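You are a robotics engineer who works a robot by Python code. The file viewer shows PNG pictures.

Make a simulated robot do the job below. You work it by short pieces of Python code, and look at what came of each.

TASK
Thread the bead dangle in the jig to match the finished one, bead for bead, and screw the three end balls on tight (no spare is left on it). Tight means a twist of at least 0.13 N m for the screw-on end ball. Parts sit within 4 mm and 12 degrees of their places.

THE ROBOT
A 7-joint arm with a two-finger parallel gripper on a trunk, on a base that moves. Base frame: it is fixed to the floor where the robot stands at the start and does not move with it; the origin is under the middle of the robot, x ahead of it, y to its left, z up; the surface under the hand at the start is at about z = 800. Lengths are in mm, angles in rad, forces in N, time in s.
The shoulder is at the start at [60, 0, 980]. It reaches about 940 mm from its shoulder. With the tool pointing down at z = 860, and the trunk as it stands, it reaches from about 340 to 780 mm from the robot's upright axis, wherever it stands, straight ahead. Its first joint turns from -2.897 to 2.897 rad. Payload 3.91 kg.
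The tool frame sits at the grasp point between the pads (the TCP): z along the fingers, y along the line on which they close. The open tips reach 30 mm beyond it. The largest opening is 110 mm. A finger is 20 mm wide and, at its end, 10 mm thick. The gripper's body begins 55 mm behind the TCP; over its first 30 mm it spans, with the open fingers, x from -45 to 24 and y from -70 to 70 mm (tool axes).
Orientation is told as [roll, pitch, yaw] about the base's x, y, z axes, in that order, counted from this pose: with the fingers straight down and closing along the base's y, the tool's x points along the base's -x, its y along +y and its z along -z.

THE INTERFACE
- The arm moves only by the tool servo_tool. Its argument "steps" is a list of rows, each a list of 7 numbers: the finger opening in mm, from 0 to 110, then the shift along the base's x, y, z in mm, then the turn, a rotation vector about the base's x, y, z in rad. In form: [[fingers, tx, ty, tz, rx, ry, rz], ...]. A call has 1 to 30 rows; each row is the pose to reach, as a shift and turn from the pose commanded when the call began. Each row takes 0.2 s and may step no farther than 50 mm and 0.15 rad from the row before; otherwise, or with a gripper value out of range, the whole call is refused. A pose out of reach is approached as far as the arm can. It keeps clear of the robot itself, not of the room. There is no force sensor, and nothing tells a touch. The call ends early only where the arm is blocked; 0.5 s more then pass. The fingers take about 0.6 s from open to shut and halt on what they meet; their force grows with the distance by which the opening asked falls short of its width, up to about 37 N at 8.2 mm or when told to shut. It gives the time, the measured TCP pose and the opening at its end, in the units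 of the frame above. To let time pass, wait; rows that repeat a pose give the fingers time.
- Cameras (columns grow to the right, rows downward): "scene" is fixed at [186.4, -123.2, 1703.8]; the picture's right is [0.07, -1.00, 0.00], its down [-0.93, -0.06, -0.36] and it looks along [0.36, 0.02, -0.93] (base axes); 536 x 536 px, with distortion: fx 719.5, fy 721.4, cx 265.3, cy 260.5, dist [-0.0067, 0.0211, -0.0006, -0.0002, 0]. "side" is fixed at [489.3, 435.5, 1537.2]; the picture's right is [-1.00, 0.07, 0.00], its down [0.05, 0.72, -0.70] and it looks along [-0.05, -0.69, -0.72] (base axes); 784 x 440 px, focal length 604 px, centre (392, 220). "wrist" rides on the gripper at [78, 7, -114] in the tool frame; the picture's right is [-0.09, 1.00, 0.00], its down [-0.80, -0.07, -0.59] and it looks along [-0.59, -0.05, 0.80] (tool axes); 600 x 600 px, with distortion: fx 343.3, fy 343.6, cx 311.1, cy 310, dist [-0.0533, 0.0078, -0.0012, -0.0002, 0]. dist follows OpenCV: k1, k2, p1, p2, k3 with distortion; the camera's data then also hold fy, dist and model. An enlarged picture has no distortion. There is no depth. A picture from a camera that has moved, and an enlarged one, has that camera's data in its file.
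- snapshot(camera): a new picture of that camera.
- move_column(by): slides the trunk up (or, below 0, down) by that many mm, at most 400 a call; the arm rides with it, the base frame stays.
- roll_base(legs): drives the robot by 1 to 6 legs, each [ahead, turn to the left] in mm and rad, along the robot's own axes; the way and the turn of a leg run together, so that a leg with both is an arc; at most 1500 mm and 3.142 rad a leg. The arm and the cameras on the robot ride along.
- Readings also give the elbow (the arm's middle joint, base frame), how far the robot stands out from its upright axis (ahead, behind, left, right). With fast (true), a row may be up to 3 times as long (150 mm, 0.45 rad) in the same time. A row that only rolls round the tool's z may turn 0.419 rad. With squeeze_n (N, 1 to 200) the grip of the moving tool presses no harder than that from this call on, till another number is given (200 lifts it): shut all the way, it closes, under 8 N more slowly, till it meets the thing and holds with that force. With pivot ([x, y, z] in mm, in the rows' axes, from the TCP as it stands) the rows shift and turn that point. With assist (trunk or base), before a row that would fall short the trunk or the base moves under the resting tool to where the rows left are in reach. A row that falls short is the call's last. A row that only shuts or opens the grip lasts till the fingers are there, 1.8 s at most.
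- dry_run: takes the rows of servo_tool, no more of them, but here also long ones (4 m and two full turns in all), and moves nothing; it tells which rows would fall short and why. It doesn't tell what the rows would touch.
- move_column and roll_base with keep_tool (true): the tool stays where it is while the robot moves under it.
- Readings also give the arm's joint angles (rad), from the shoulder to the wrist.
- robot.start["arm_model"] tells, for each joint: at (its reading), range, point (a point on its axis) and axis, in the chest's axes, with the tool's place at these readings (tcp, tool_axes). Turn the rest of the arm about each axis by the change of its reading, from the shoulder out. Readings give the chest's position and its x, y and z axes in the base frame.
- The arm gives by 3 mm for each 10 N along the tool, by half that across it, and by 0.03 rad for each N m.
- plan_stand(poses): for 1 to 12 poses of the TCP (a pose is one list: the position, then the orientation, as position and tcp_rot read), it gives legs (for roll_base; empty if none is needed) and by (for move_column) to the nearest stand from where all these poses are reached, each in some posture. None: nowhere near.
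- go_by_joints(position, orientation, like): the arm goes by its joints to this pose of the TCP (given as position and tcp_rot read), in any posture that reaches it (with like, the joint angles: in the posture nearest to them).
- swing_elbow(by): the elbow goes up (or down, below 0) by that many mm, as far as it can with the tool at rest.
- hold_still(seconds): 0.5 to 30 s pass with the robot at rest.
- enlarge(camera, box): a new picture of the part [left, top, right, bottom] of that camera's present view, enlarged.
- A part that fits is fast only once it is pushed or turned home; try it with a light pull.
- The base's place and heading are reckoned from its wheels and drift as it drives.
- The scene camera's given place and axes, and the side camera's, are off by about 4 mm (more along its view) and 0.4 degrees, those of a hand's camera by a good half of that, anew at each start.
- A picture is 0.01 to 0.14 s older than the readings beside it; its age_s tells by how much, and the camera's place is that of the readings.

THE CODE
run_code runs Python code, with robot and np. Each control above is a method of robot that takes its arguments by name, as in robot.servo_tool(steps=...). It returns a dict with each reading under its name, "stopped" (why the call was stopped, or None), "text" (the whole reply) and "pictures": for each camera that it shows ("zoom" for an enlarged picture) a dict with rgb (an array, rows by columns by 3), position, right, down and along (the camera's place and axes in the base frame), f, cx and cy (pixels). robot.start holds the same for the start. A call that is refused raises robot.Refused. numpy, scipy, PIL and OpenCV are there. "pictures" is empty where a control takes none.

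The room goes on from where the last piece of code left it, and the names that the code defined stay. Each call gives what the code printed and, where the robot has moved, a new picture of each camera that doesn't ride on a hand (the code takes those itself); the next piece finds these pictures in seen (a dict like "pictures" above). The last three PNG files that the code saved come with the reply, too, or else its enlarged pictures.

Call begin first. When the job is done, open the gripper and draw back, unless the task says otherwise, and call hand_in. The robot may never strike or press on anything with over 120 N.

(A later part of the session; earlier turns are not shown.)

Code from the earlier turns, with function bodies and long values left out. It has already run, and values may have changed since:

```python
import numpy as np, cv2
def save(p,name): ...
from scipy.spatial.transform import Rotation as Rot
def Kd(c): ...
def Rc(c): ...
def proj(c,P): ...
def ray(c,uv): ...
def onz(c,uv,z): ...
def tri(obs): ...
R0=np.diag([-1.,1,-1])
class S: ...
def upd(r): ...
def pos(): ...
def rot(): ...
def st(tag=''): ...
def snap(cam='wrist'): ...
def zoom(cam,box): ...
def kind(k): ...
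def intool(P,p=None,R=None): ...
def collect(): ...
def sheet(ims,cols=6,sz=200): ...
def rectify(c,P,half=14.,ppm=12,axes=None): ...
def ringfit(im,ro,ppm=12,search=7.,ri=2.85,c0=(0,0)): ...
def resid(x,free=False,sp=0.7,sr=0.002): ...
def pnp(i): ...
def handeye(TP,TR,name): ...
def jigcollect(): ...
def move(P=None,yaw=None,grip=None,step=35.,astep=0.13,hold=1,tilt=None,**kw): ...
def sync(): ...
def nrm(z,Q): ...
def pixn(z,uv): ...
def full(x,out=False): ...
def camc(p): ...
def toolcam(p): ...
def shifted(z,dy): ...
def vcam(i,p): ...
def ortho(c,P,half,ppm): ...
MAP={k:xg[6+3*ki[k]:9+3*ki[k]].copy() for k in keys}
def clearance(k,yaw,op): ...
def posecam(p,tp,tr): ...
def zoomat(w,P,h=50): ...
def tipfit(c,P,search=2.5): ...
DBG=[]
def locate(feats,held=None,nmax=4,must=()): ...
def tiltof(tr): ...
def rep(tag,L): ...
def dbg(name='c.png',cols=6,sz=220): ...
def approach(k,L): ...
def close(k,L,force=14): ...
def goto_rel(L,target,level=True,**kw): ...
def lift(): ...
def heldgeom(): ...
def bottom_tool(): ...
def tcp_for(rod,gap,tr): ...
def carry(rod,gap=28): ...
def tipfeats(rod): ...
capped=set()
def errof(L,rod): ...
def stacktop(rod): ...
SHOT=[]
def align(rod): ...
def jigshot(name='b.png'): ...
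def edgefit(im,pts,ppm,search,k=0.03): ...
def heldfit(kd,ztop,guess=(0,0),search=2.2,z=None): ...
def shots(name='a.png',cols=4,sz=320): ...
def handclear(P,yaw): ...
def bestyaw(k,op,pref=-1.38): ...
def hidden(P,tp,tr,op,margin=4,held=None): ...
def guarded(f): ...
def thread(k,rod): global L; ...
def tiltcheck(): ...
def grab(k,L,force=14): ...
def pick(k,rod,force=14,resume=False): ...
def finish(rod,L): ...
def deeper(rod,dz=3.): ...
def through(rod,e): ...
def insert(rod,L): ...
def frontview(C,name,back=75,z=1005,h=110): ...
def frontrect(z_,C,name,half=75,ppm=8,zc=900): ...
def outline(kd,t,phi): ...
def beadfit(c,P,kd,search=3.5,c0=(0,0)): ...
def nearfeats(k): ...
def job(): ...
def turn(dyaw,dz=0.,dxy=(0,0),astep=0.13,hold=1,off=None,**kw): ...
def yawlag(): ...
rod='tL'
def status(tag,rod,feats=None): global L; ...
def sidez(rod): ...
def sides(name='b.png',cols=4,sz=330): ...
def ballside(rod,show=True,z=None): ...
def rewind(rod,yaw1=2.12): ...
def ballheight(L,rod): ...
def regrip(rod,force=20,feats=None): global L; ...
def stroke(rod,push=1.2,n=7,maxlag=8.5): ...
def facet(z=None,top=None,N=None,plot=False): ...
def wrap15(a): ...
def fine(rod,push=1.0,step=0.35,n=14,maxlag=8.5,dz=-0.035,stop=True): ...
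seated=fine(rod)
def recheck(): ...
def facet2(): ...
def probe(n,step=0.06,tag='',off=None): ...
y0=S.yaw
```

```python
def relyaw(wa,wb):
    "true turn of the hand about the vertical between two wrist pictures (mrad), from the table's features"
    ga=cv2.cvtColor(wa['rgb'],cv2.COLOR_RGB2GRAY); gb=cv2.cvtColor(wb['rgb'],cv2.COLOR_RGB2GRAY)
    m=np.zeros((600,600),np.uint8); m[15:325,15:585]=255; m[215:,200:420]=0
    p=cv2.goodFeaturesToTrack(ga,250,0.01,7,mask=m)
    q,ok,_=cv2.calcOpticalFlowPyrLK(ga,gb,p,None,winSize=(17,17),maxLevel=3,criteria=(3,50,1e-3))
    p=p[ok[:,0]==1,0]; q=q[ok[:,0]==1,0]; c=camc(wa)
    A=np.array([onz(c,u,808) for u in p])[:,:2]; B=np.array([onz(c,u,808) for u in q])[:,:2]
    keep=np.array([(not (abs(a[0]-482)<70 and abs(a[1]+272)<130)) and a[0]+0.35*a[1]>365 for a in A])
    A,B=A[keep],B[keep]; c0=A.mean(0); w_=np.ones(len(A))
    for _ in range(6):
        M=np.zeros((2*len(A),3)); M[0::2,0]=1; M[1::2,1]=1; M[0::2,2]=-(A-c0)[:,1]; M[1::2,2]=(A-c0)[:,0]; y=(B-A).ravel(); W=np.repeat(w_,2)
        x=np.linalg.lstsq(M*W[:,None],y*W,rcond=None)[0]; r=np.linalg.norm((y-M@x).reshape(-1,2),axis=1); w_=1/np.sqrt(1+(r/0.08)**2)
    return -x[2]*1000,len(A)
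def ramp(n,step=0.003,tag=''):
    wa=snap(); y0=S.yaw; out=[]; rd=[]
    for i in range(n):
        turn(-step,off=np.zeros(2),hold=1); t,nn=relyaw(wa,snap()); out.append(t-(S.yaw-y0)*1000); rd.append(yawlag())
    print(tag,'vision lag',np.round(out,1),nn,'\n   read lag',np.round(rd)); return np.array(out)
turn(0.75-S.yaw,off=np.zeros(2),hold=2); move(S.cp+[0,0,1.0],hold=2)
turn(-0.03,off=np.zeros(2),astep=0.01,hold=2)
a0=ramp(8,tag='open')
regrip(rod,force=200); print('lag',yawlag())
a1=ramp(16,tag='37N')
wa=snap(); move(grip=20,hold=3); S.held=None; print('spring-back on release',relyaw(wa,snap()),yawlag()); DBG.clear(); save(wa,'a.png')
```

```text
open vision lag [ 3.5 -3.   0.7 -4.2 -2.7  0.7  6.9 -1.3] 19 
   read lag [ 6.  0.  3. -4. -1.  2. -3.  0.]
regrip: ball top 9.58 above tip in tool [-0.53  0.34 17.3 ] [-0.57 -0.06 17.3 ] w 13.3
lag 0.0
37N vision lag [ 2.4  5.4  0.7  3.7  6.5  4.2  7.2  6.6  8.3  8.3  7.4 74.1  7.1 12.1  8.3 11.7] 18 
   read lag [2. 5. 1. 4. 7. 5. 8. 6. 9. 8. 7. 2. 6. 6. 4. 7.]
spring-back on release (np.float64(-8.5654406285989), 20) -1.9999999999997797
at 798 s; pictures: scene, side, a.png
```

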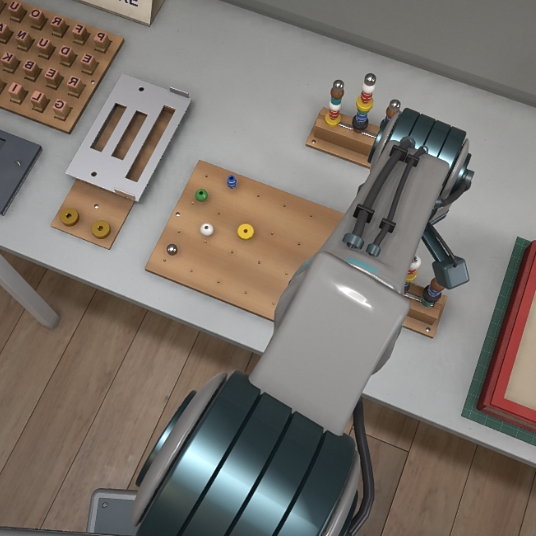

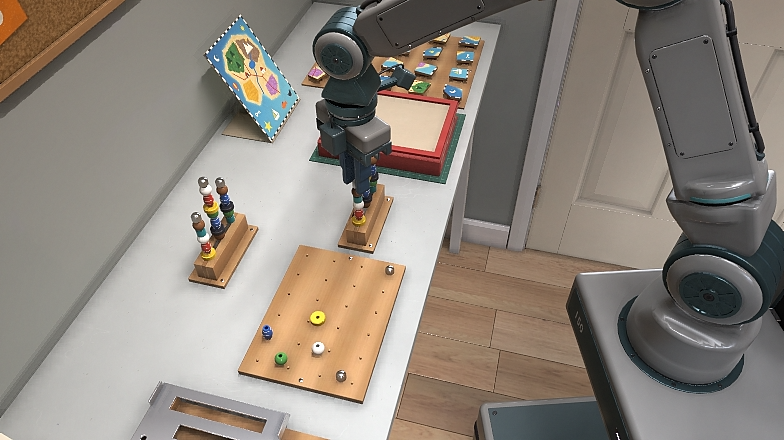

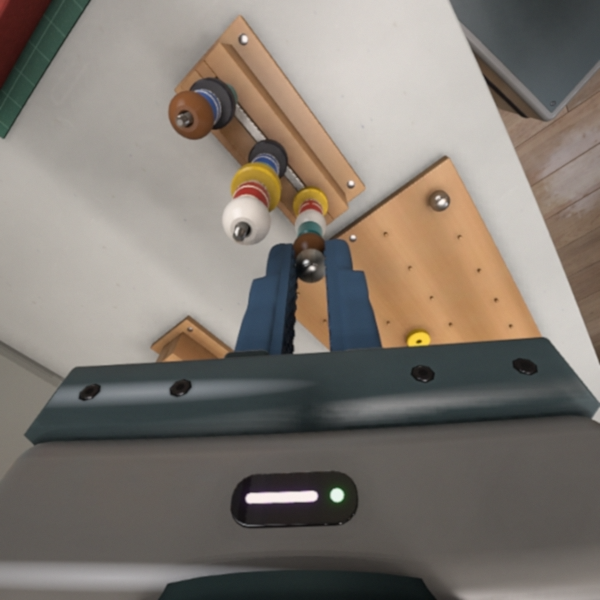

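```python
regrip(rod,force=200); turn(-0.5,off=np.zeros(2),astep=0.13,hold=2); print('lag',yawlag())
move(grip=21,hold=3); S.held=None; print('released',yawlag())
move([S.cp[0],S.cp[1],1020],step=15,hold=1); capped.add('tL'); DBG.clear()
def job():
    pick('ball3','tR',force=20)
guarded(job); print(S.held)
```

```text
regrip: ball top 9.41 above tip in tool [-0.27  0.09 17.2 ] [-0.25 -0.07 17.2 ] w 13.0
lag 7.000000000000117
released -1.9999999999997797
hand clearance 31
== ball3 yaw -1.35 clear 5.3
at p [ 451.13 -153.98  842.65] p-cmd [-0.37  0.52  0.87] tilt mrad [-2.98 -5.52] used ['ball3'] maxres 0.02
width 13.3
in tool before [ 0.09  0.19 18.95] after [-0.01 -0.09 18.95] 0.9996134480386498
lifted [ 0.01 -0.19 18.95] 0.9753130243272552 w 13.3
{'k': 'ball3', 'kd': 'ball', 'top': array([ 0.01, -0.19, 18.95]), 'R': array([[-0.22,  0.98, -0.01],
       [ 0.98,  0.22,  0.  ],
       [ 0.  , -0.  , -1.  ]]), 'top0': array([-0.01, -0.09, 18.95])}
at 815 s; pictures: scene, side, a.png, b.png, c.png
```

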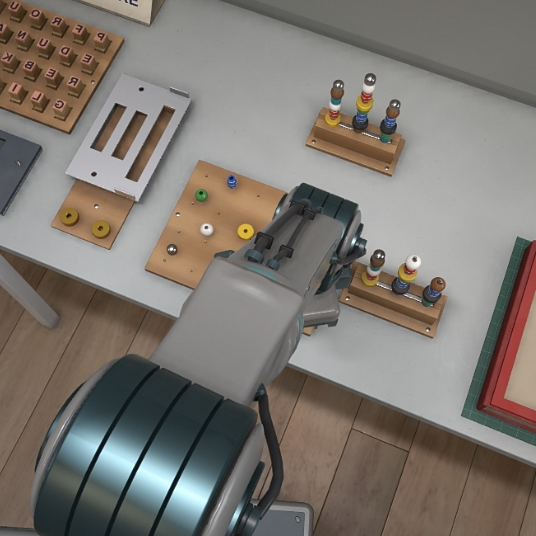

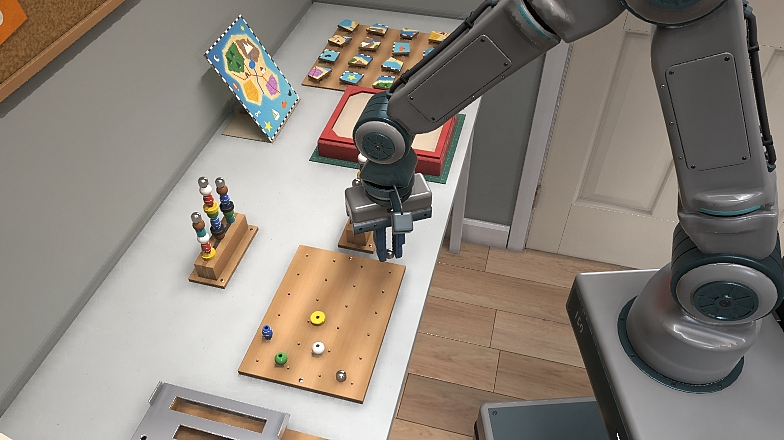

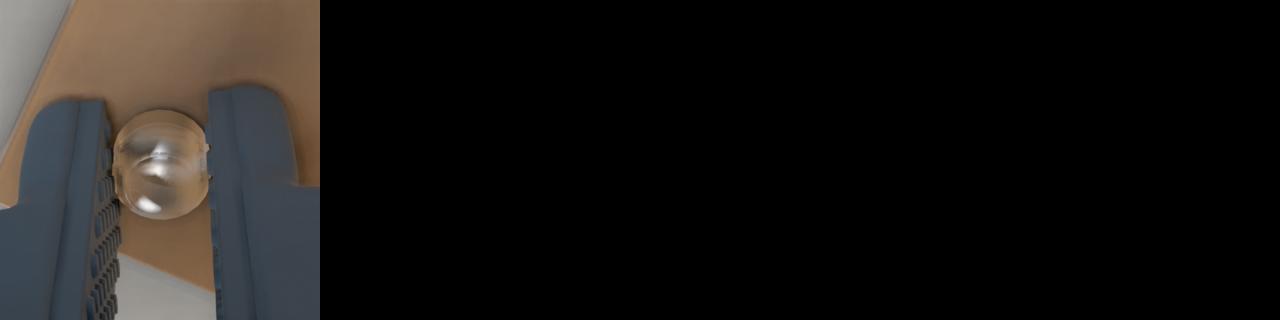

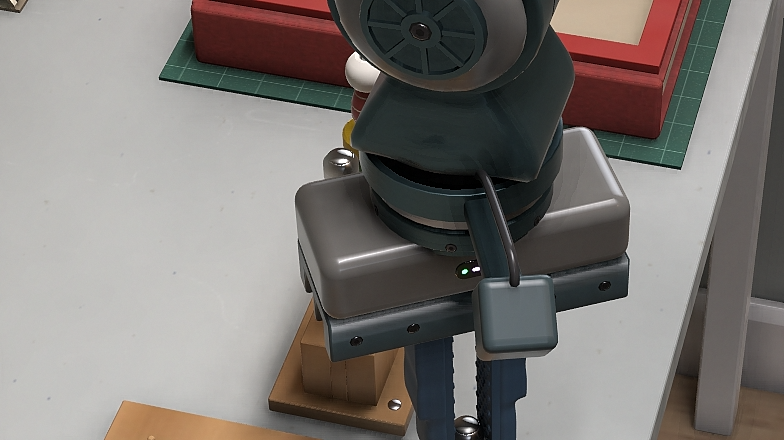

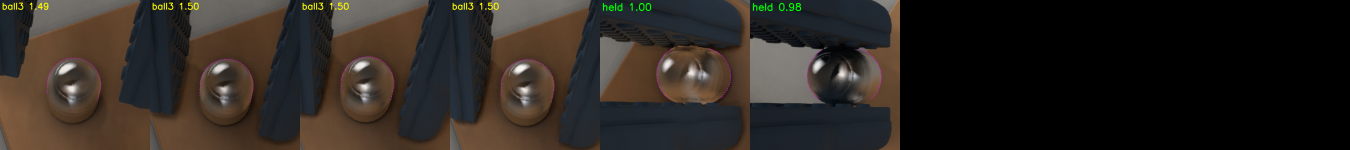

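```python
MAP['ball9']=MAP['tL']+[0,0,9.2]
rod='tR'; FE=['tM','ball9']
move([S.cp[0],S.cp[1],1020],hold=0)
tr=Rot.from_euler('z',-1.38).as_matrix()@R0; P=tcp_for(rod,26,tr)
move([P[0],P[1],1020],yaw=-1.38,hold=0); move(P,step=20,hold=2)
print(heldfit('ball',S.held['top'][2],S.held['top'][:2]))
L=locate([rod]+FE,held=heldgeom(),must=(rod,)); rep('g26',L); print(L['res']); assert rod in L['used'] and np.abs(L['res']).max()<0.4
goto_rel(L,tcp_for(rod,3,L['R']),step=6,hold=2)
e=status('g3',rod,FE)
for _ in range(3):
    if np.linalg.norm(e[:2])>0.5: move(S.cp+[-0.6*e[0],-0.6*e[1],0],hold=2); e=status('g3',rod,FE)
assert np.linalg.norm(e[:2])<0.8
move(S.cp+[-0.3*e[0],-0.3*e[1],-e[2]-0.5],step=1,hold=2); e=status('0',rod,FE)
for i in range(5):
    if e[2]<-1.2: break
    move(S.cp+[0,0,-0.7],hold=2); e=status('dn',rod,FE)
save(S.hz,'a.png'); sidez(rod); sides(cols=1,sz=440); dbg(cols=9,sz=150)
```

```text
(array([-0.03, -0.17, 18.95]), np.float64(0.9261647384719892))
g26 p [ 470.78 -308.54  981.32] p-cmd [ 0.52 -0.05  1.42] tilt mrad [-4.51 -2.11] used ['tR', 'tM', 'ball9'] maxres 0.33
[-0.03  0.08 -0.18 -0.09  0.33  0.03]
g3 yaw -1.38 err [-0.26 -0.06  1.97] z-cmd 0.38 cmdz 955.49 slip [-0.1  -0.04] lag 3.0 w 13.3 ['tM', 'ball9']
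0 yaw -1.38 err [ 0.55 -0.09 -0.81] z-cmd 0.07 cmdz 953.03 slip [-0.1  -0.04] lag 3.0 w 13.3 ['tM', 'ball9']
dn yaw -1.38 err [ 0.51 -0.07 -0.86] z-cmd 0.72 cmdz 952.33 slip [-0.1  -0.04] lag 3.0 w 13.3 ['tM', 'ball9']
dn yaw -1.38 err [ 0.44 -0.45 -1.87] z-cmd 0.41 cmdz 951.63 slip [-0.04  0.02] lag 3.0 w 13.3 ['tM', 'ball9']
at 823 s; pictures: scene, side, a.png, b.png, c.png
```

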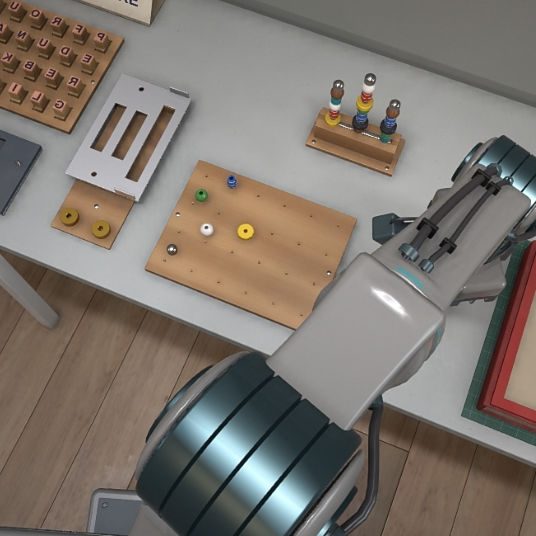

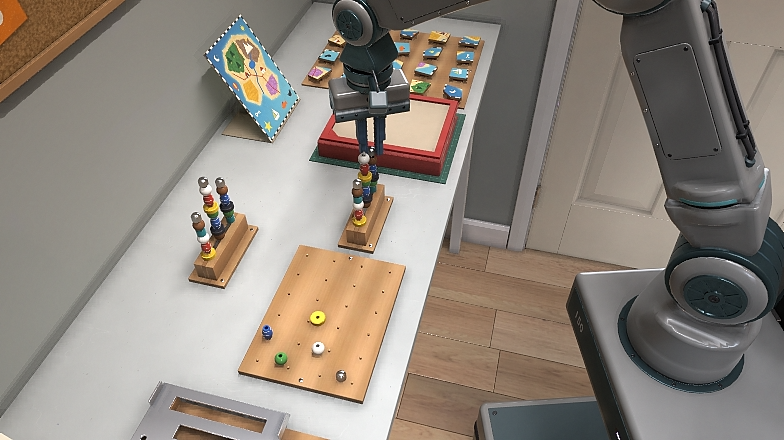

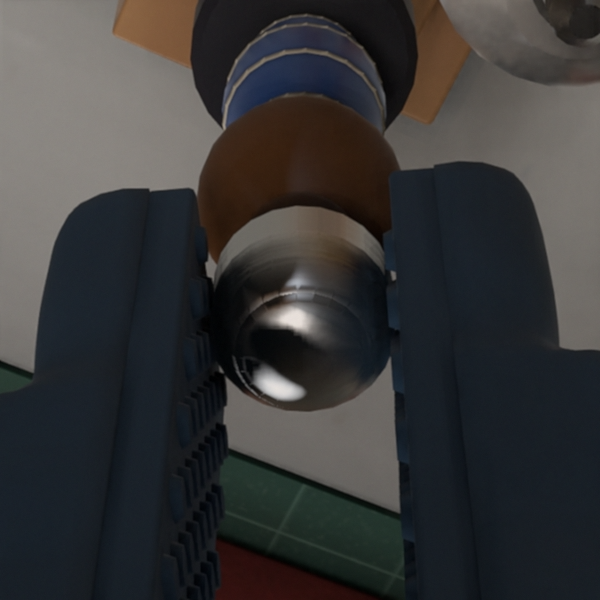

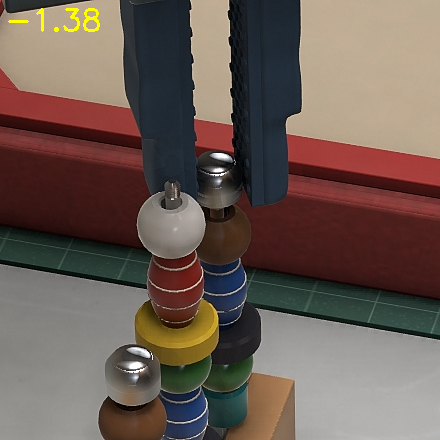

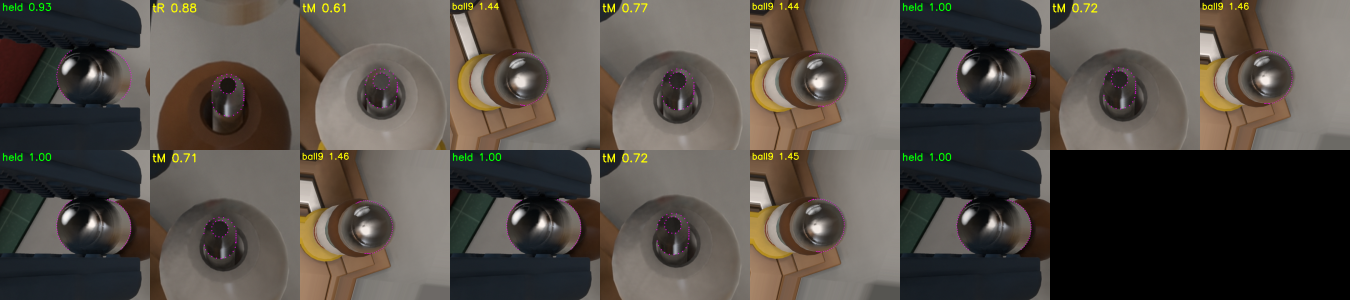

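```python
def rewind(rod,yaw1=2.05,lift=1.2,look=-1.38):
    off=S.held['top'][:2].copy()
    move(grip=20,hold=3); S.held=None
    ow=Rot.from_euler('z',S.yaw).as_matrix()@R0@np.r_[off,0]
    move(S.cp+ow+[0,0,lift],hold=0)
    turn(look-S.yaw,off=np.zeros(2),hold=2); hs=ballside(rod)
    Lk=locate(FE); hb,X=ballheight(Lk,rod); S.hb=hb
    print('side',[float(x) for x in hs],'wrist height %.2f'%hb,'hand-rod',Lk['p']-MAP[rod],Lk['used'])
    if yaw1 is not None: turn(yaw1-S.yaw,off=np.zeros(2),hold=2)
def regrip2(rod,hb,force=20):
    global L
    MAP['ball8']=MAP[rod]+[0,0,hb]
    for i in range(3):
        L=locate(['ball8'],must=('ball8',)); assert L['used']; e=MAP['ball8']+[0,0,17.8]-L['p']
        if np.abs(e[:2]).max()<0.5 and abs(e[2])<1.0: break
        if i<2: move(S.cp+0.75*e,hold=2)
    assert np.abs(e).max()<1.5,e
    move(grip=0,hold=4,squeeze_n=force)
    Q0=(MAP['ball8']-L['p'])@L['R']; Q,s=heldfit('ball',Q0[2],Q0[:2]); S.held=dict(k='ball',kd='ball',top=Q,R=L['R']); S.ft=Q.copy()
    print('regrip in tool',Q0,Q,'w',S.last['gripper_width'])
turn(2.05-S.yaw,dz=0.2,dxy=(-0.2,0.2),hold=2); st()
stroke(rod,push=2.2); rewind(rod)
save(S.hz,'a.png'); dbg(cols=6,sz=220)
```

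```text
t 828.8 pos [468.8, -307.7, 951.7] rot [-0.006, -0.002, 2.05] w 13.3 stop None cmd [ 469.31 -308.48  951.83] j [1.152, 0.52, 0.688, 1.689, -0.363, 1.063, -2.4]
lags [9.0] w 13.3
side [14.36, -1.56, 0.93] wrist height 11.67 hand-rod [-0.56  0.86 28.98] ['tM', 'ball9']
at 844 s; pictures: scene, side, a.png, c.png
```

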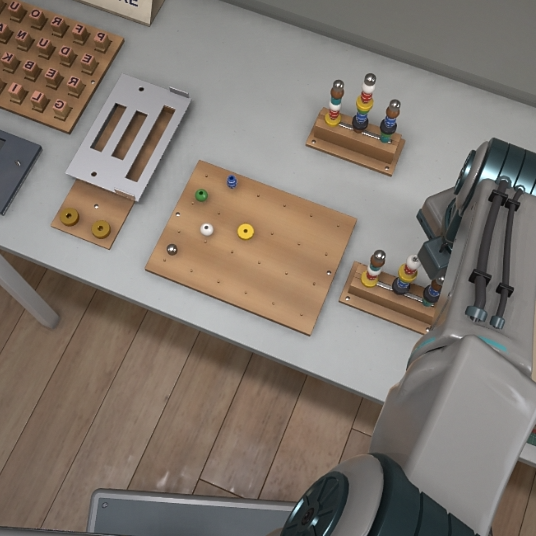

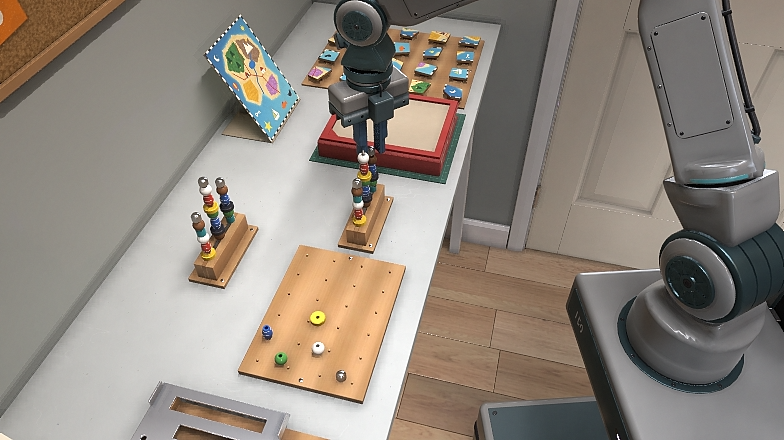

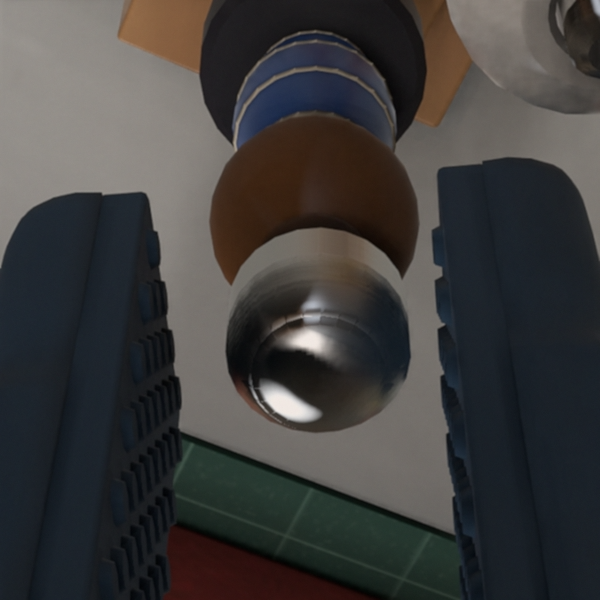

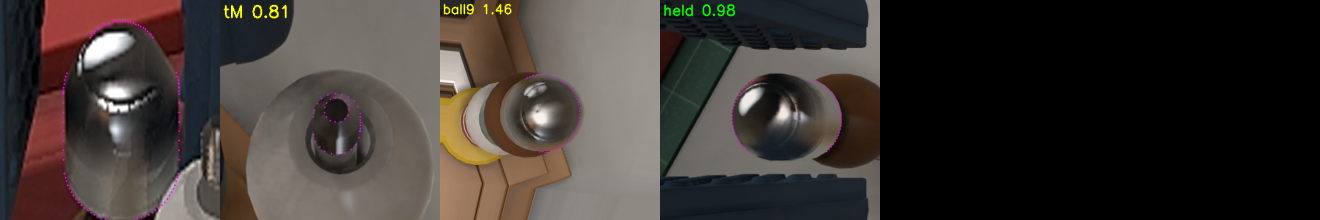

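```python
def fine(rod,push=1.2,step=0.35,n=14,dz=-0.04,slipstop=2.0):
    if push: move(S.cp+[0,0,-push],hold=1)
    f0=facet2()[1]; out=[]; hit=False
    for i in range(n):
        if S.yaw-step<S.ymin-0.01: break
        turn(-step,dz=dz*step/0.35,astep=0.1,hold=2); a,f,_=facet2()
        out.append((S.yaw,yawlag(),wrap15(f-f0),a*100,S.ft[0]))
        if abs(out[-1][2])>slipstop and a>0.012: hit=True; break
    o=np.array(out); print(' turned %.2f'%(len(o)*step),'lag',o[:,1].round(),'\n slip',o[:,2].round(1),'\n amp',o[:,3].round(1),'x %.2f..%.2f'%(o[0,4],o[-1,4])); return hit
regrip2(rod,11.67); hit=fine(rod,push=1.6); print(hit)
if not hit: rewind(rod)
save(S.hz,'a.png'); sidez(rod); sides(cols=1,sz=440); DBG.clear()
```

```text
regrip in tool [ 0.5  -0.22 17.5 ] [ 0.52 -0.26 17.5 ] w 13.3
 turned 4.90 lag [ 0. -4.  1. -2.  0.  0.  0. -3. -2.  1. -1.  5.  0. -3.] 
 slip [-1.1 -0.4 -1.  -1.3 -1.7 -1.5 -1.2 -1.1 -0.9 -1.4 -1.7 -0.2 -1.7 -1.7] 
 amp [2.3 2.3 2.3 2.4 2.3 2.2 2.3 2.3 2.4 2.4 2.5 2.4 2.4 2.5] x 0.44..0.40
False
side [13.49, -1.32, 0.91] wrist height 10.98 hand-rod [ 0.78 -0.47 27.91] ['tM', 'ball9']
at 877 s; pictures: scene, side, a.png, b.png
```

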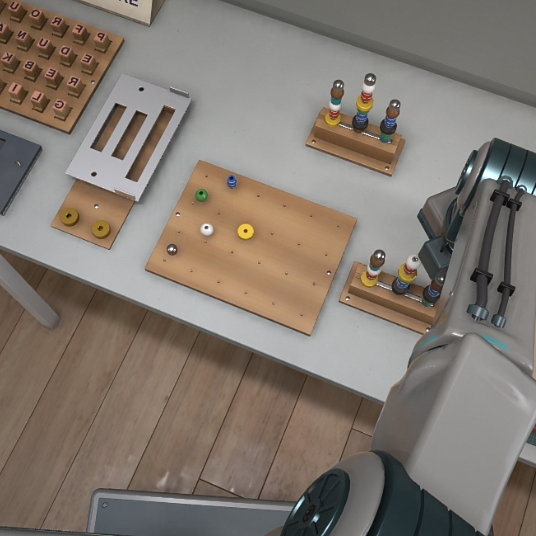

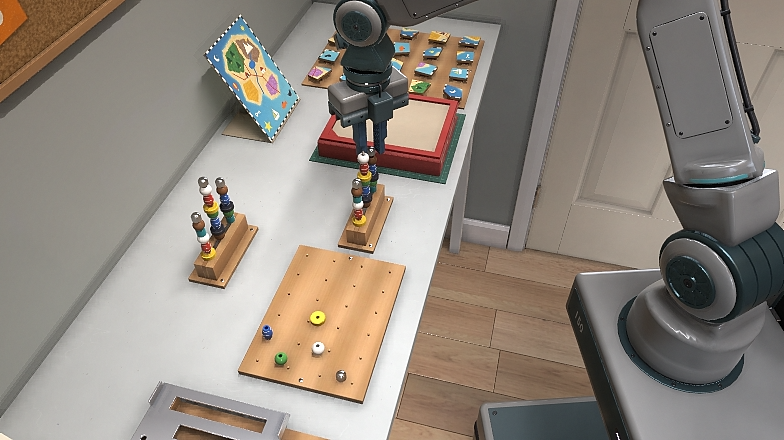

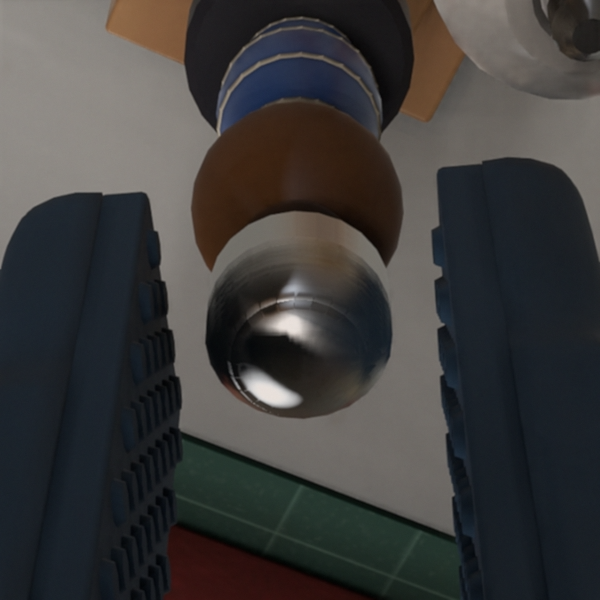

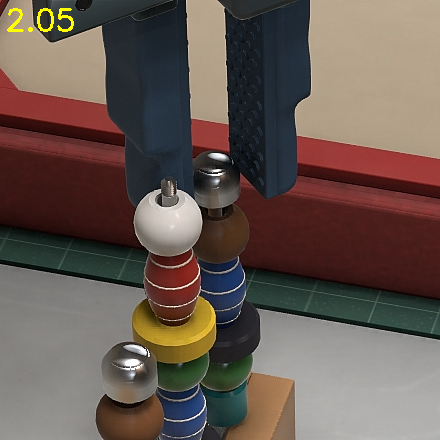

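```python
hb=11.05
for i in range(3):
    regrip2(rod,hb); hit=fine(rod,step=0.35,slipstop=3.0)
    if hit: break
    rewind(rod); hb-=0.55
print(hit,hb); save(S.hz,'a.png'); sidez(rod); sides(cols=1,sz=440); DBG.clear()
```

```text
regrip in tool [-0.26  0.37 18.5 ] [ 0.18 -0.27 18.5 ] w 13.4
 turned 4.90 lag [ 2.  0. -1.  0.  0. -3.  3.  0.  0. -2.  2. -1.  2. -2.] 
 slip [-1.5 -0.3 -1.  -1.  -0.9 -0.8 -0.4 -0.8 -0.6 -1.2 -0.7 -1.3 -1.1 -0.8] 
 amp [2.4 2.5 2.6 2.5 2.5 2.5 2.3 2.4 2.4 2.5 2.4 2.4 2.4 2.6] x 0.10..0.06
side [12.66, -1.44, 0.9] wrist height 10.67 hand-rod [ 0.3   0.1  29.06] ['tM', 'ball9']
regrip in tool [-0.16  0.12 18.32] [-0.32 -0.22 18.32] w 13.0
 turned 4.90 lag [ 3. -2.  0.  3.  1.  1.  4. -2. -1.  1. -4. -1.  2.  2.] 
 slip [-0.8 -0.1 -0.5 -0.5  0.2 -0.4 -0.1  0.5  0.3  0.2  0.1  0.5 -0.2 -0.3] 
 amp [2.4 2.5 2.5 2.3 2.3 2.5 2.4 2.3 2.2 2.4 2.1 2.3 2.2 2.4] x -0.28..-0.56
side [11.88, -1.44, 0.88] wrist height 10.09 hand-rod [-0.21  0.94 28.52] ['tM', 'ball9']
regrip in tool [ 0.02  0.04 17.04] [-0.2  -0.24 17.04] w 13.0
 turned 4.90 lag [ 3.  2.  0. -2.  3. -1.  2.  1.  2.  1.  1.  1.  2.  2.] 
 slip [ 0.5  1.1  0.2 -1.7 -1.3 -0.9 -1.   0.1  0.2 -1.8 -1.5 -1.2 -1.8 -1.7] 
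 amp [2.3 2.4 2.2 2.4 2.3 2.2 2.3 2.4 2.4 2.4 2.5 2.4 2.3 2.3] x -0.28..-0.20
side [11.34, -1.56, 0.85] wrist height 9.75 hand-rod [ 1.07 -0.28 26.26] ['tM', 'ball9']
False 9.399999999999999
at 975 s; pictures: scene, side, a.png, b.png
```

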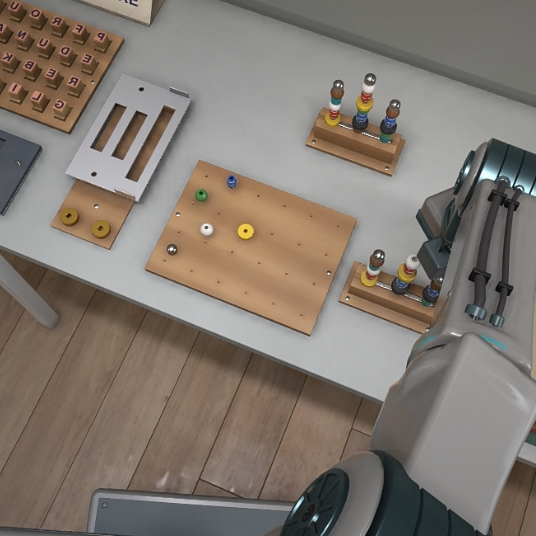

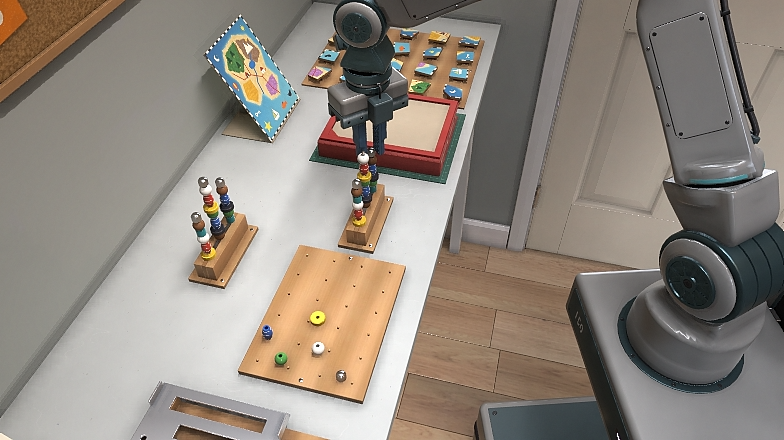

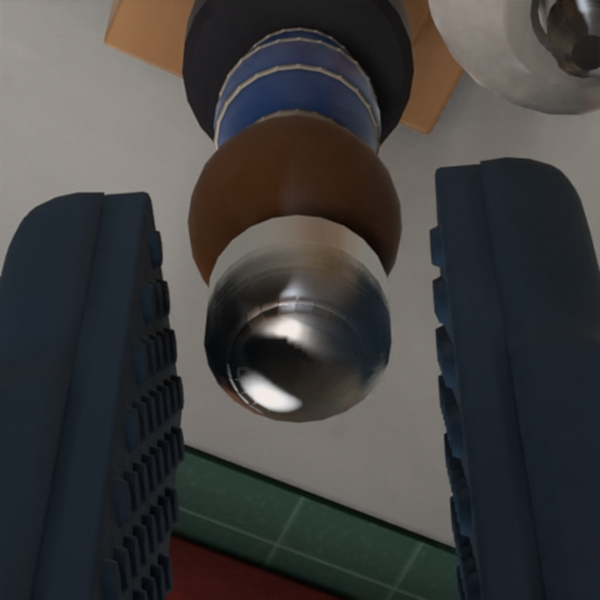

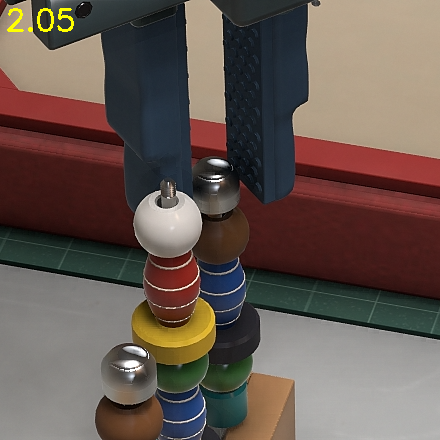

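```python
regrip2(rod,9.55); hit=fine(rod,push=0.7,slipstop=3.0); print(hit,S.yaw)
save(S.hz,'a.png'); sidez(rod); sides(cols=1,sz=440); DBG.clear()
```

```text
regrip in tool [-0.07 -0.28 17.56] [-0.23 -0.08 17.56] w 13.0
 turned 4.90 lag [ 2.  4.  2. -3.  3.  1.  4.  0.  1.  0.  2.  7.  8.  9.] 
 slip [ 0.5  0.7  0.4 -0.1  0.7 -1.   0.2  0.5  0.6  0.1  0.  -0.3 -0.7  2.6] 
 amp [2.5 2.6 2.4 2.6 2.4 2.3 2.3 2.4 2.3 2.5 2.5 2.6 2.4 2.3] x -0.25..-0.41
False -2.8500000000000005
at 996 s; pictures: scene, side, a.png, b.png
```

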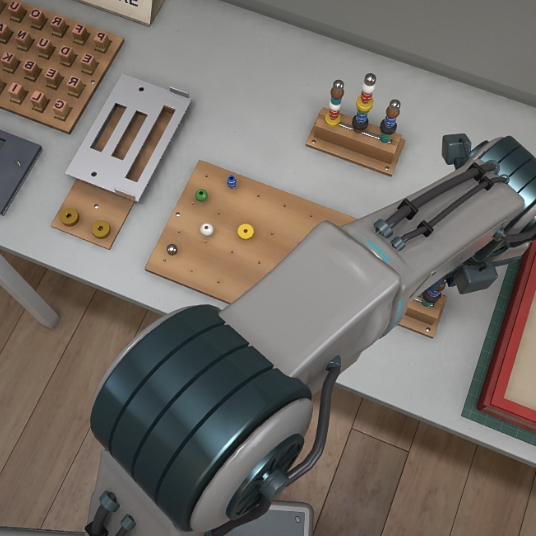

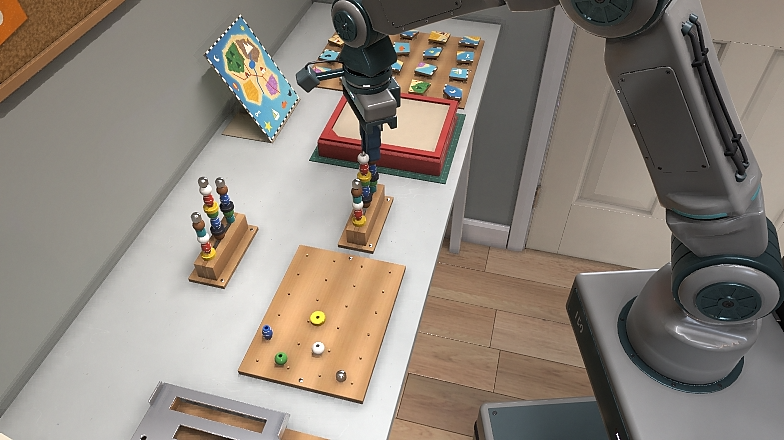

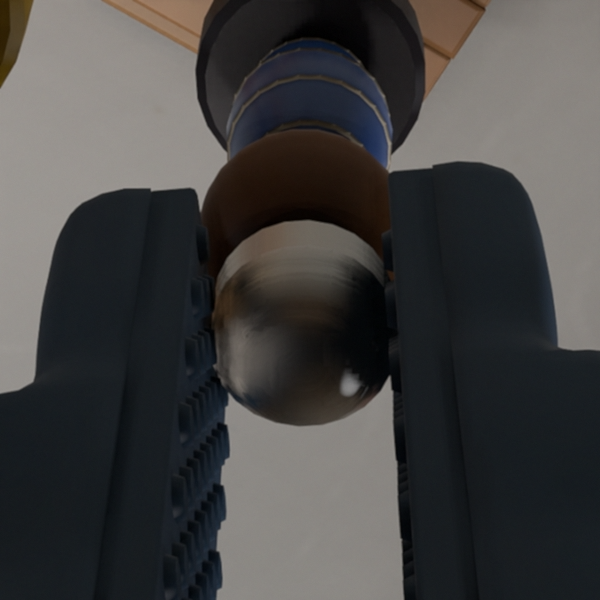

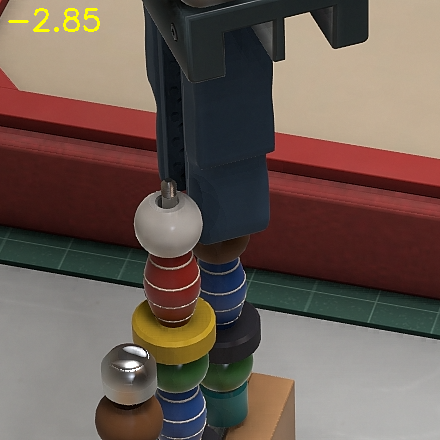

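```python
def tighten(rod,hb=9.25):
    regrip2(rod,hb,force=200); y0=S.yaw
    for i in range(4):
        r_=probe(8,tag='37N',off=np.zeros(2))
        if r_[:,1].sum()<-0.9*8*np.degrees(0.06): break
    turn(-0.4,off=np.zeros(2),astep=0.13,hold=2); l1=yawlag(); move(grip=20.5,hold=3); S.held=None; print('final twist lag %.1f, released %.1f'%(l1,yawlag()))
    turn(y0+0.15-S.yaw,off=np.zeros(2),hold=1); turn(-0.15,off=np.zeros(2),hold=2); lg=[]
    for i in range(8): turn(-0.06,off=np.zeros(2),astep=0.03,hold=2); lg.append(yawlag())
    print('open lag',np.round(lg),'mean %.1f'%np.mean(lg))
rewind(rod,yaw1=-0.5,lift=1.2); turn(-0.1,off=np.zeros(2),hold=2)
tighten(rod)
turn(-1.38-S.yaw,off=np.zeros(2),hold=2); print(ballside(rod)); Lk=locate(FE); print(ballheight(Lk,rod))
save(S.hz,'a.png'); sidez(rod); sides(cols=1,sz=440); DBG.clear()
```

```text
side [10.95, -1.44, 0.85] wrist height 9.31 hand-rod [ 0.43  0.46 27.26] ['tM', 'ball9']
regrip in tool [-0.06  0.79 17.67] [-0.1  -0.03 17.67] w 12.2
37N lag [10.  8.  9. 11. 13.  9.  6. 14.] mean 10.0 
  slip deg [-0.2  0.   0.3 -0.4 -1.5 -3.4 -3.4 -4. ] sum -12.6 of 27.5 amp [2.2 2.2 2.2 2.3 2.2 2.3 2.3 2.2] w 13.0 x [-0.12 -0.1  -0.08 -0.12  0.08  0.28  0.3   0.38]
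37N lag [10. 10. 11.  8.  9.  6. 10. 13.] mean 9.6 
  slip deg [-3.7 -3.7 -3.6 -3.8 -3.7 -4.1 -3.4 -2.8] sum -28.8 of 27.5 amp [2.2 1.9 2.3 2.4 2.3 2.5 2.3 2.4] w 12.5 x [0.48 0.5  0.16 0.36 0.68 0.7  0.72 0.44]
final twist lag 5.0, released 5.0
open lag [6. 4. 6. 2. 3. 3. 4. 5.] mean 4.1
(np.float64(11.0), np.float64(-1.44), np.float64(0.85))
(np.float64(9.464973868031848), array([ 470.2 , -308.56,  930.72]))
at 1035 s; pictures: scene, side, a.png, b.png
```

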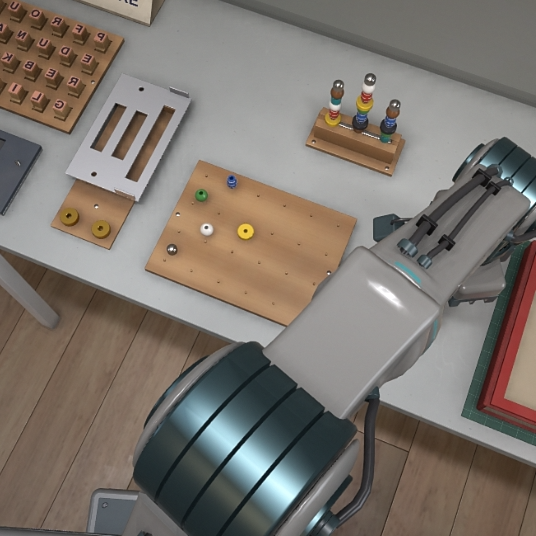

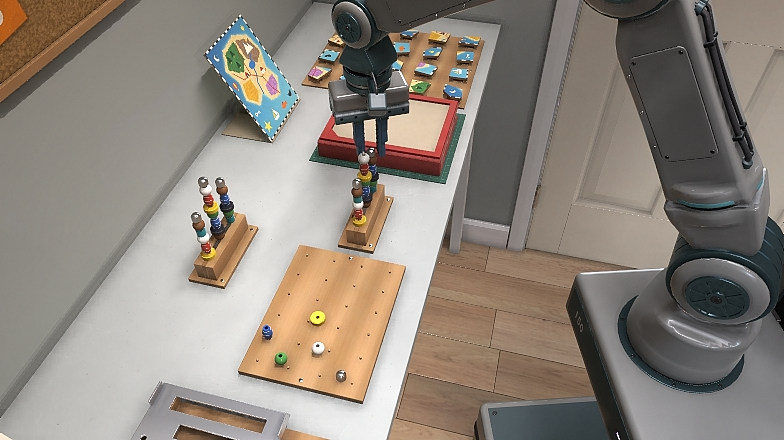

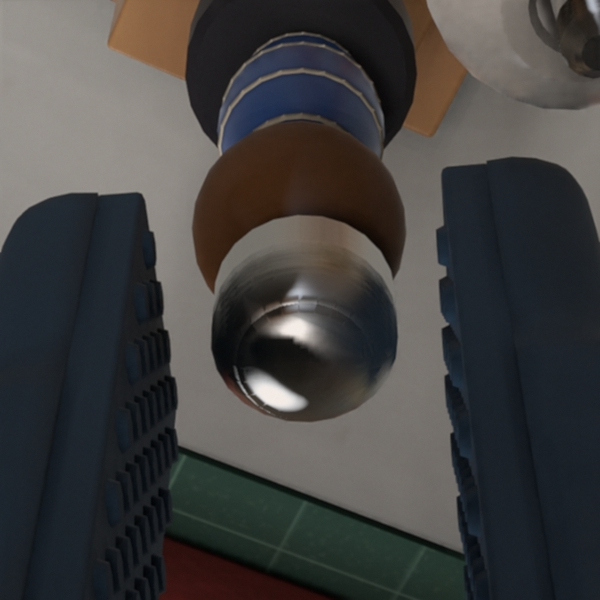

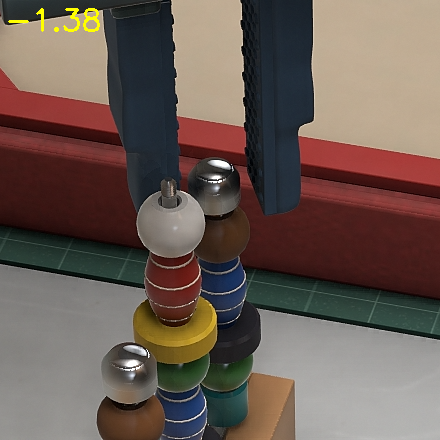

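```python
move([S.cp[0],S.cp[1],1020],step=15,hold=1); capped.add('tR'); MAP['ball7']=MAP['tR']+[0,0,9.3]; MAP['ball9']=MAP['tL']+[0,0,9.3]
def job():
    global L,e,rod,FE
    pick('ball1','tM',force=20)
    rod='tM'; FE=['ball7','ball9']
    move([S.cp[0],S.cp[1],1025],hold=0)
    tr=Rot.from_euler('z',-0.33).as_matrix()@R0; P=tcp_for(rod,26,tr)
    move([P[0],P[1],1025],yaw=-0.33,hold=0); move(P,step=20,hold=2)
    print(heldfit('ball',S.held['top'][2],S.held['top'][:2]))
    L=locate([rod]+FE,held=heldgeom(),must=(rod,)); rep('g26',L); print(L['res']); assert rod in L['used'] and np.abs(L['res']).max()<0.45
    goto_rel(L,tcp_for(rod,3,L['R']),step=6,hold=2)
    e=status('g3',rod,FE)
    for _ in range(3):
        if np.linalg.norm(e[:2])>0.5: move(S.cp+[-0.6*e[0],-0.6*e[1],0],hold=2); e=status('g3',rod,FE)
    assert np.linalg.norm(e[:2])<0.8
    move(S.cp+[-0.3*e[0],-0.3*e[1],-e[2]-0.5],step=1,hold=2); e=status('0',rod,FE)
    for i in range(4):
        if e[2]<-1.3: break
        move(S.cp+[0,0,-0.7],hold=2); e=status('dn',rod,FE)
    SHOT.append(S.hz['rgb'])
guarded(job)
```

```text
hand clearance 169
== ball1 yaw -0.80 clear 5.0
at p [527.64  22.25 841.81] p-cmd [-0.45  0.96  3.58] tilt mrad [ 3.21 -1.25] used ['ball1'] maxres 0.02
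width 13.1
in tool before [-0.15 -0.26 18.11] after [-0.61 -0.18 18.11] 0.9999932951997823
lifted [-0.59 -0.16 18.11] 0.9708659045451478 w 13.1
(array([-0.63, -0.2 , 18.11]), np.float64(0.9986985644672182))
g26 p [ 480.39 -271.66 1015.85] p-cmd [-1.47  0.52  2.48] tilt mrad [0.72 3.54] used ['tM', 'ball7', 'ball9'] maxres 0.19
[-0.03 -0.06  0.06  0.19 -0.04 -0.08]
g3 yaw -0.33 err [ 0.96 -0.42  3.68] z-cmd 3.15 cmdz 987.89 slip [0.08 0.14] lag 0.0 w 13.1 ['ball7', 'ball9']
g3 yaw -0.33 err [ 0.92 -0.41  3.53] z-cmd 3.01 cmdz 987.89 slip [0.08 0.14] lag 0.0 w 13.1 ['ball7', 'ball9']
g3 yaw -0.33 err [-0.05  0.51  3.32] z-cmd 2.80 cmdz 987.89 slip [0.02 0.08] lag 0.0 w 13.1 ['ball7', 'ball9']
g3 yaw -0.33 err [-0.06  0.47  3.31] z-cmd 2.79 cmdz 987.89 slip [0.02 0.14] lag 0.0 w 13.1 ['ball7', 'ball9']
0 yaw -0.33 err [ 0.06  0.3  -0.14] z-cmd 3.16 cmdz 984.08 slip [0.08 0.08] lag 0.0 w 13.1 ['ball7', 'ball9']
dn yaw -0.33 err [-0.23  0.12 -1.52] z-cmd 2.47 cmdz 983.38 slip [0.02 0.08] lag 0.0 w 13.1 ['ball7', 'ball9']
at 1057 s; pictures: scene, side, a.png, b.png, c.png
```

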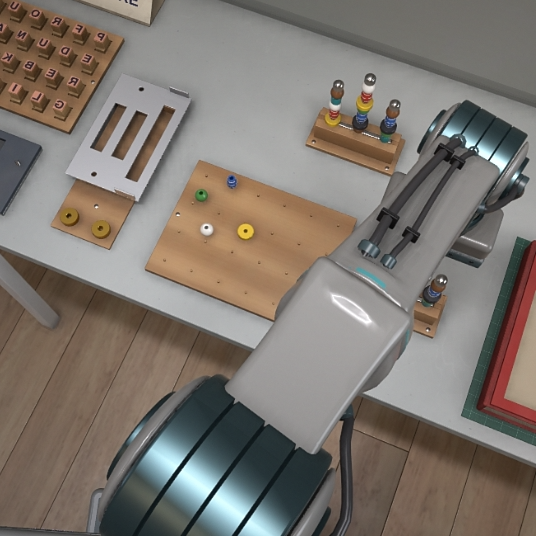

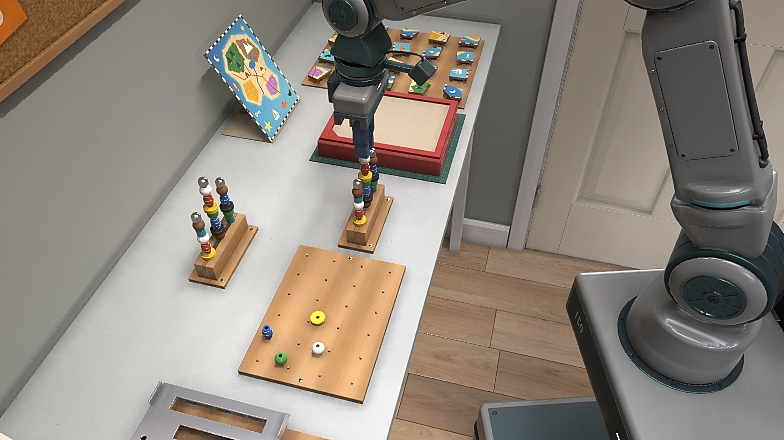

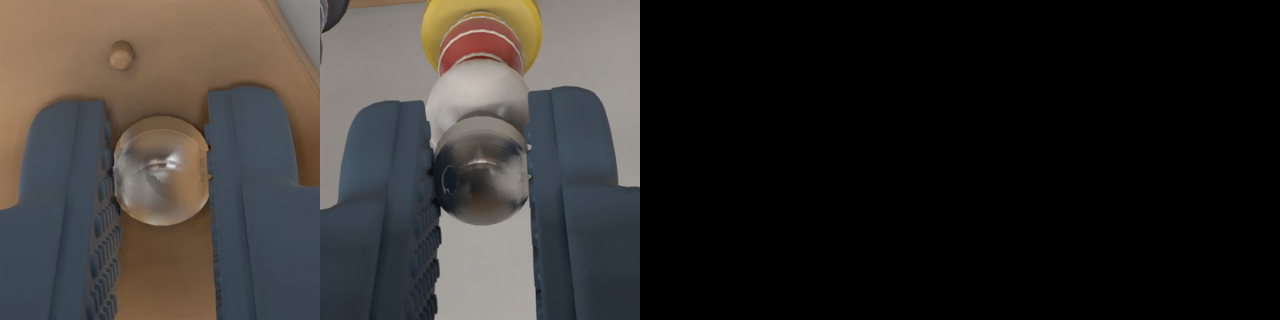

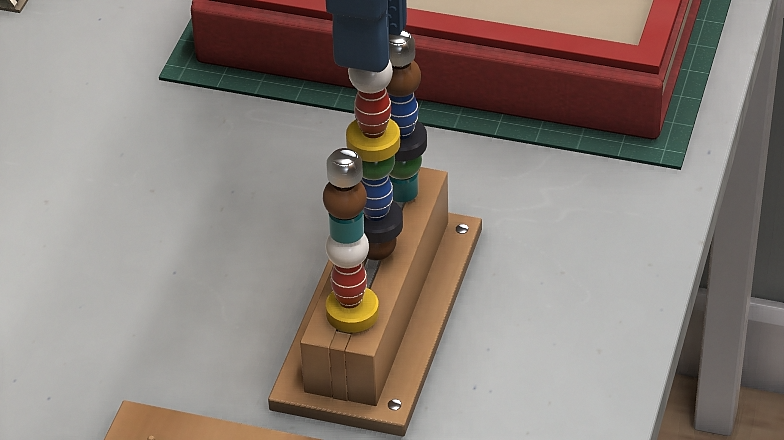

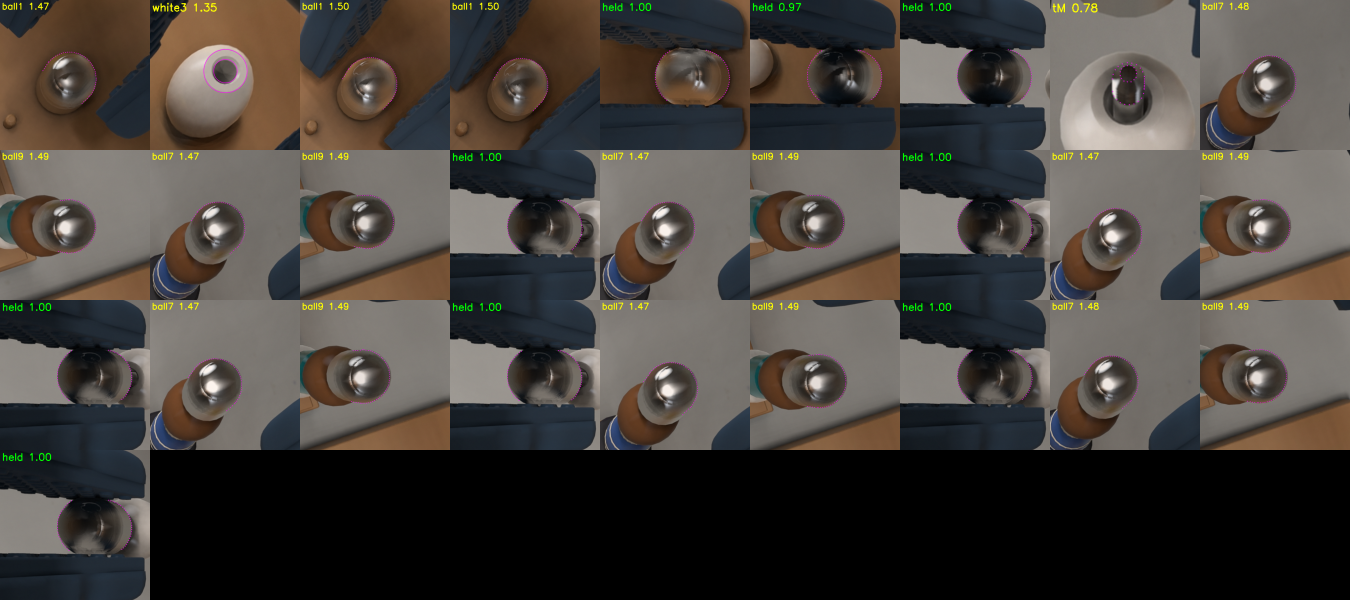

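```python
turn(2.05-S.yaw,hold=2); S.ft=S.held['top'].copy()
move(S.cp+[0,0,-1.1],hold=2); status('dn',rod,FE)
move(S.cp+[0,0,-1.1],hold=2); status('dn',rod,FE)
hit=fine(rod,push=0,slipstop=3.0); print(hit,S.yaw)
save(S.hz,'a.png'); sidez(rod); sides(cols=1,sz=440); DBG.clear()
```

```text
dn yaw 2.05 err [ 0.09 -1.07 -1.1 ] z-cmd 3.99 cmdz 982.28 slip [-0.76  0.08] lag 6.0 w 13.0 ['ball7']
dn yaw 2.05 err [-0.11 -0.75 -0.91] z-cmd 5.28 cmdz 981.18 slip [-0.76  0.08] lag 6.0 w 13.0 ['ball7']
 turned 0.35 lag [10.] 
 slip [-4.2] 
 amp [9.3] x -1.39..-1.39
True 1.6999999999999997
at 1064 s; pictures: scene, side, a.png, b.png
```

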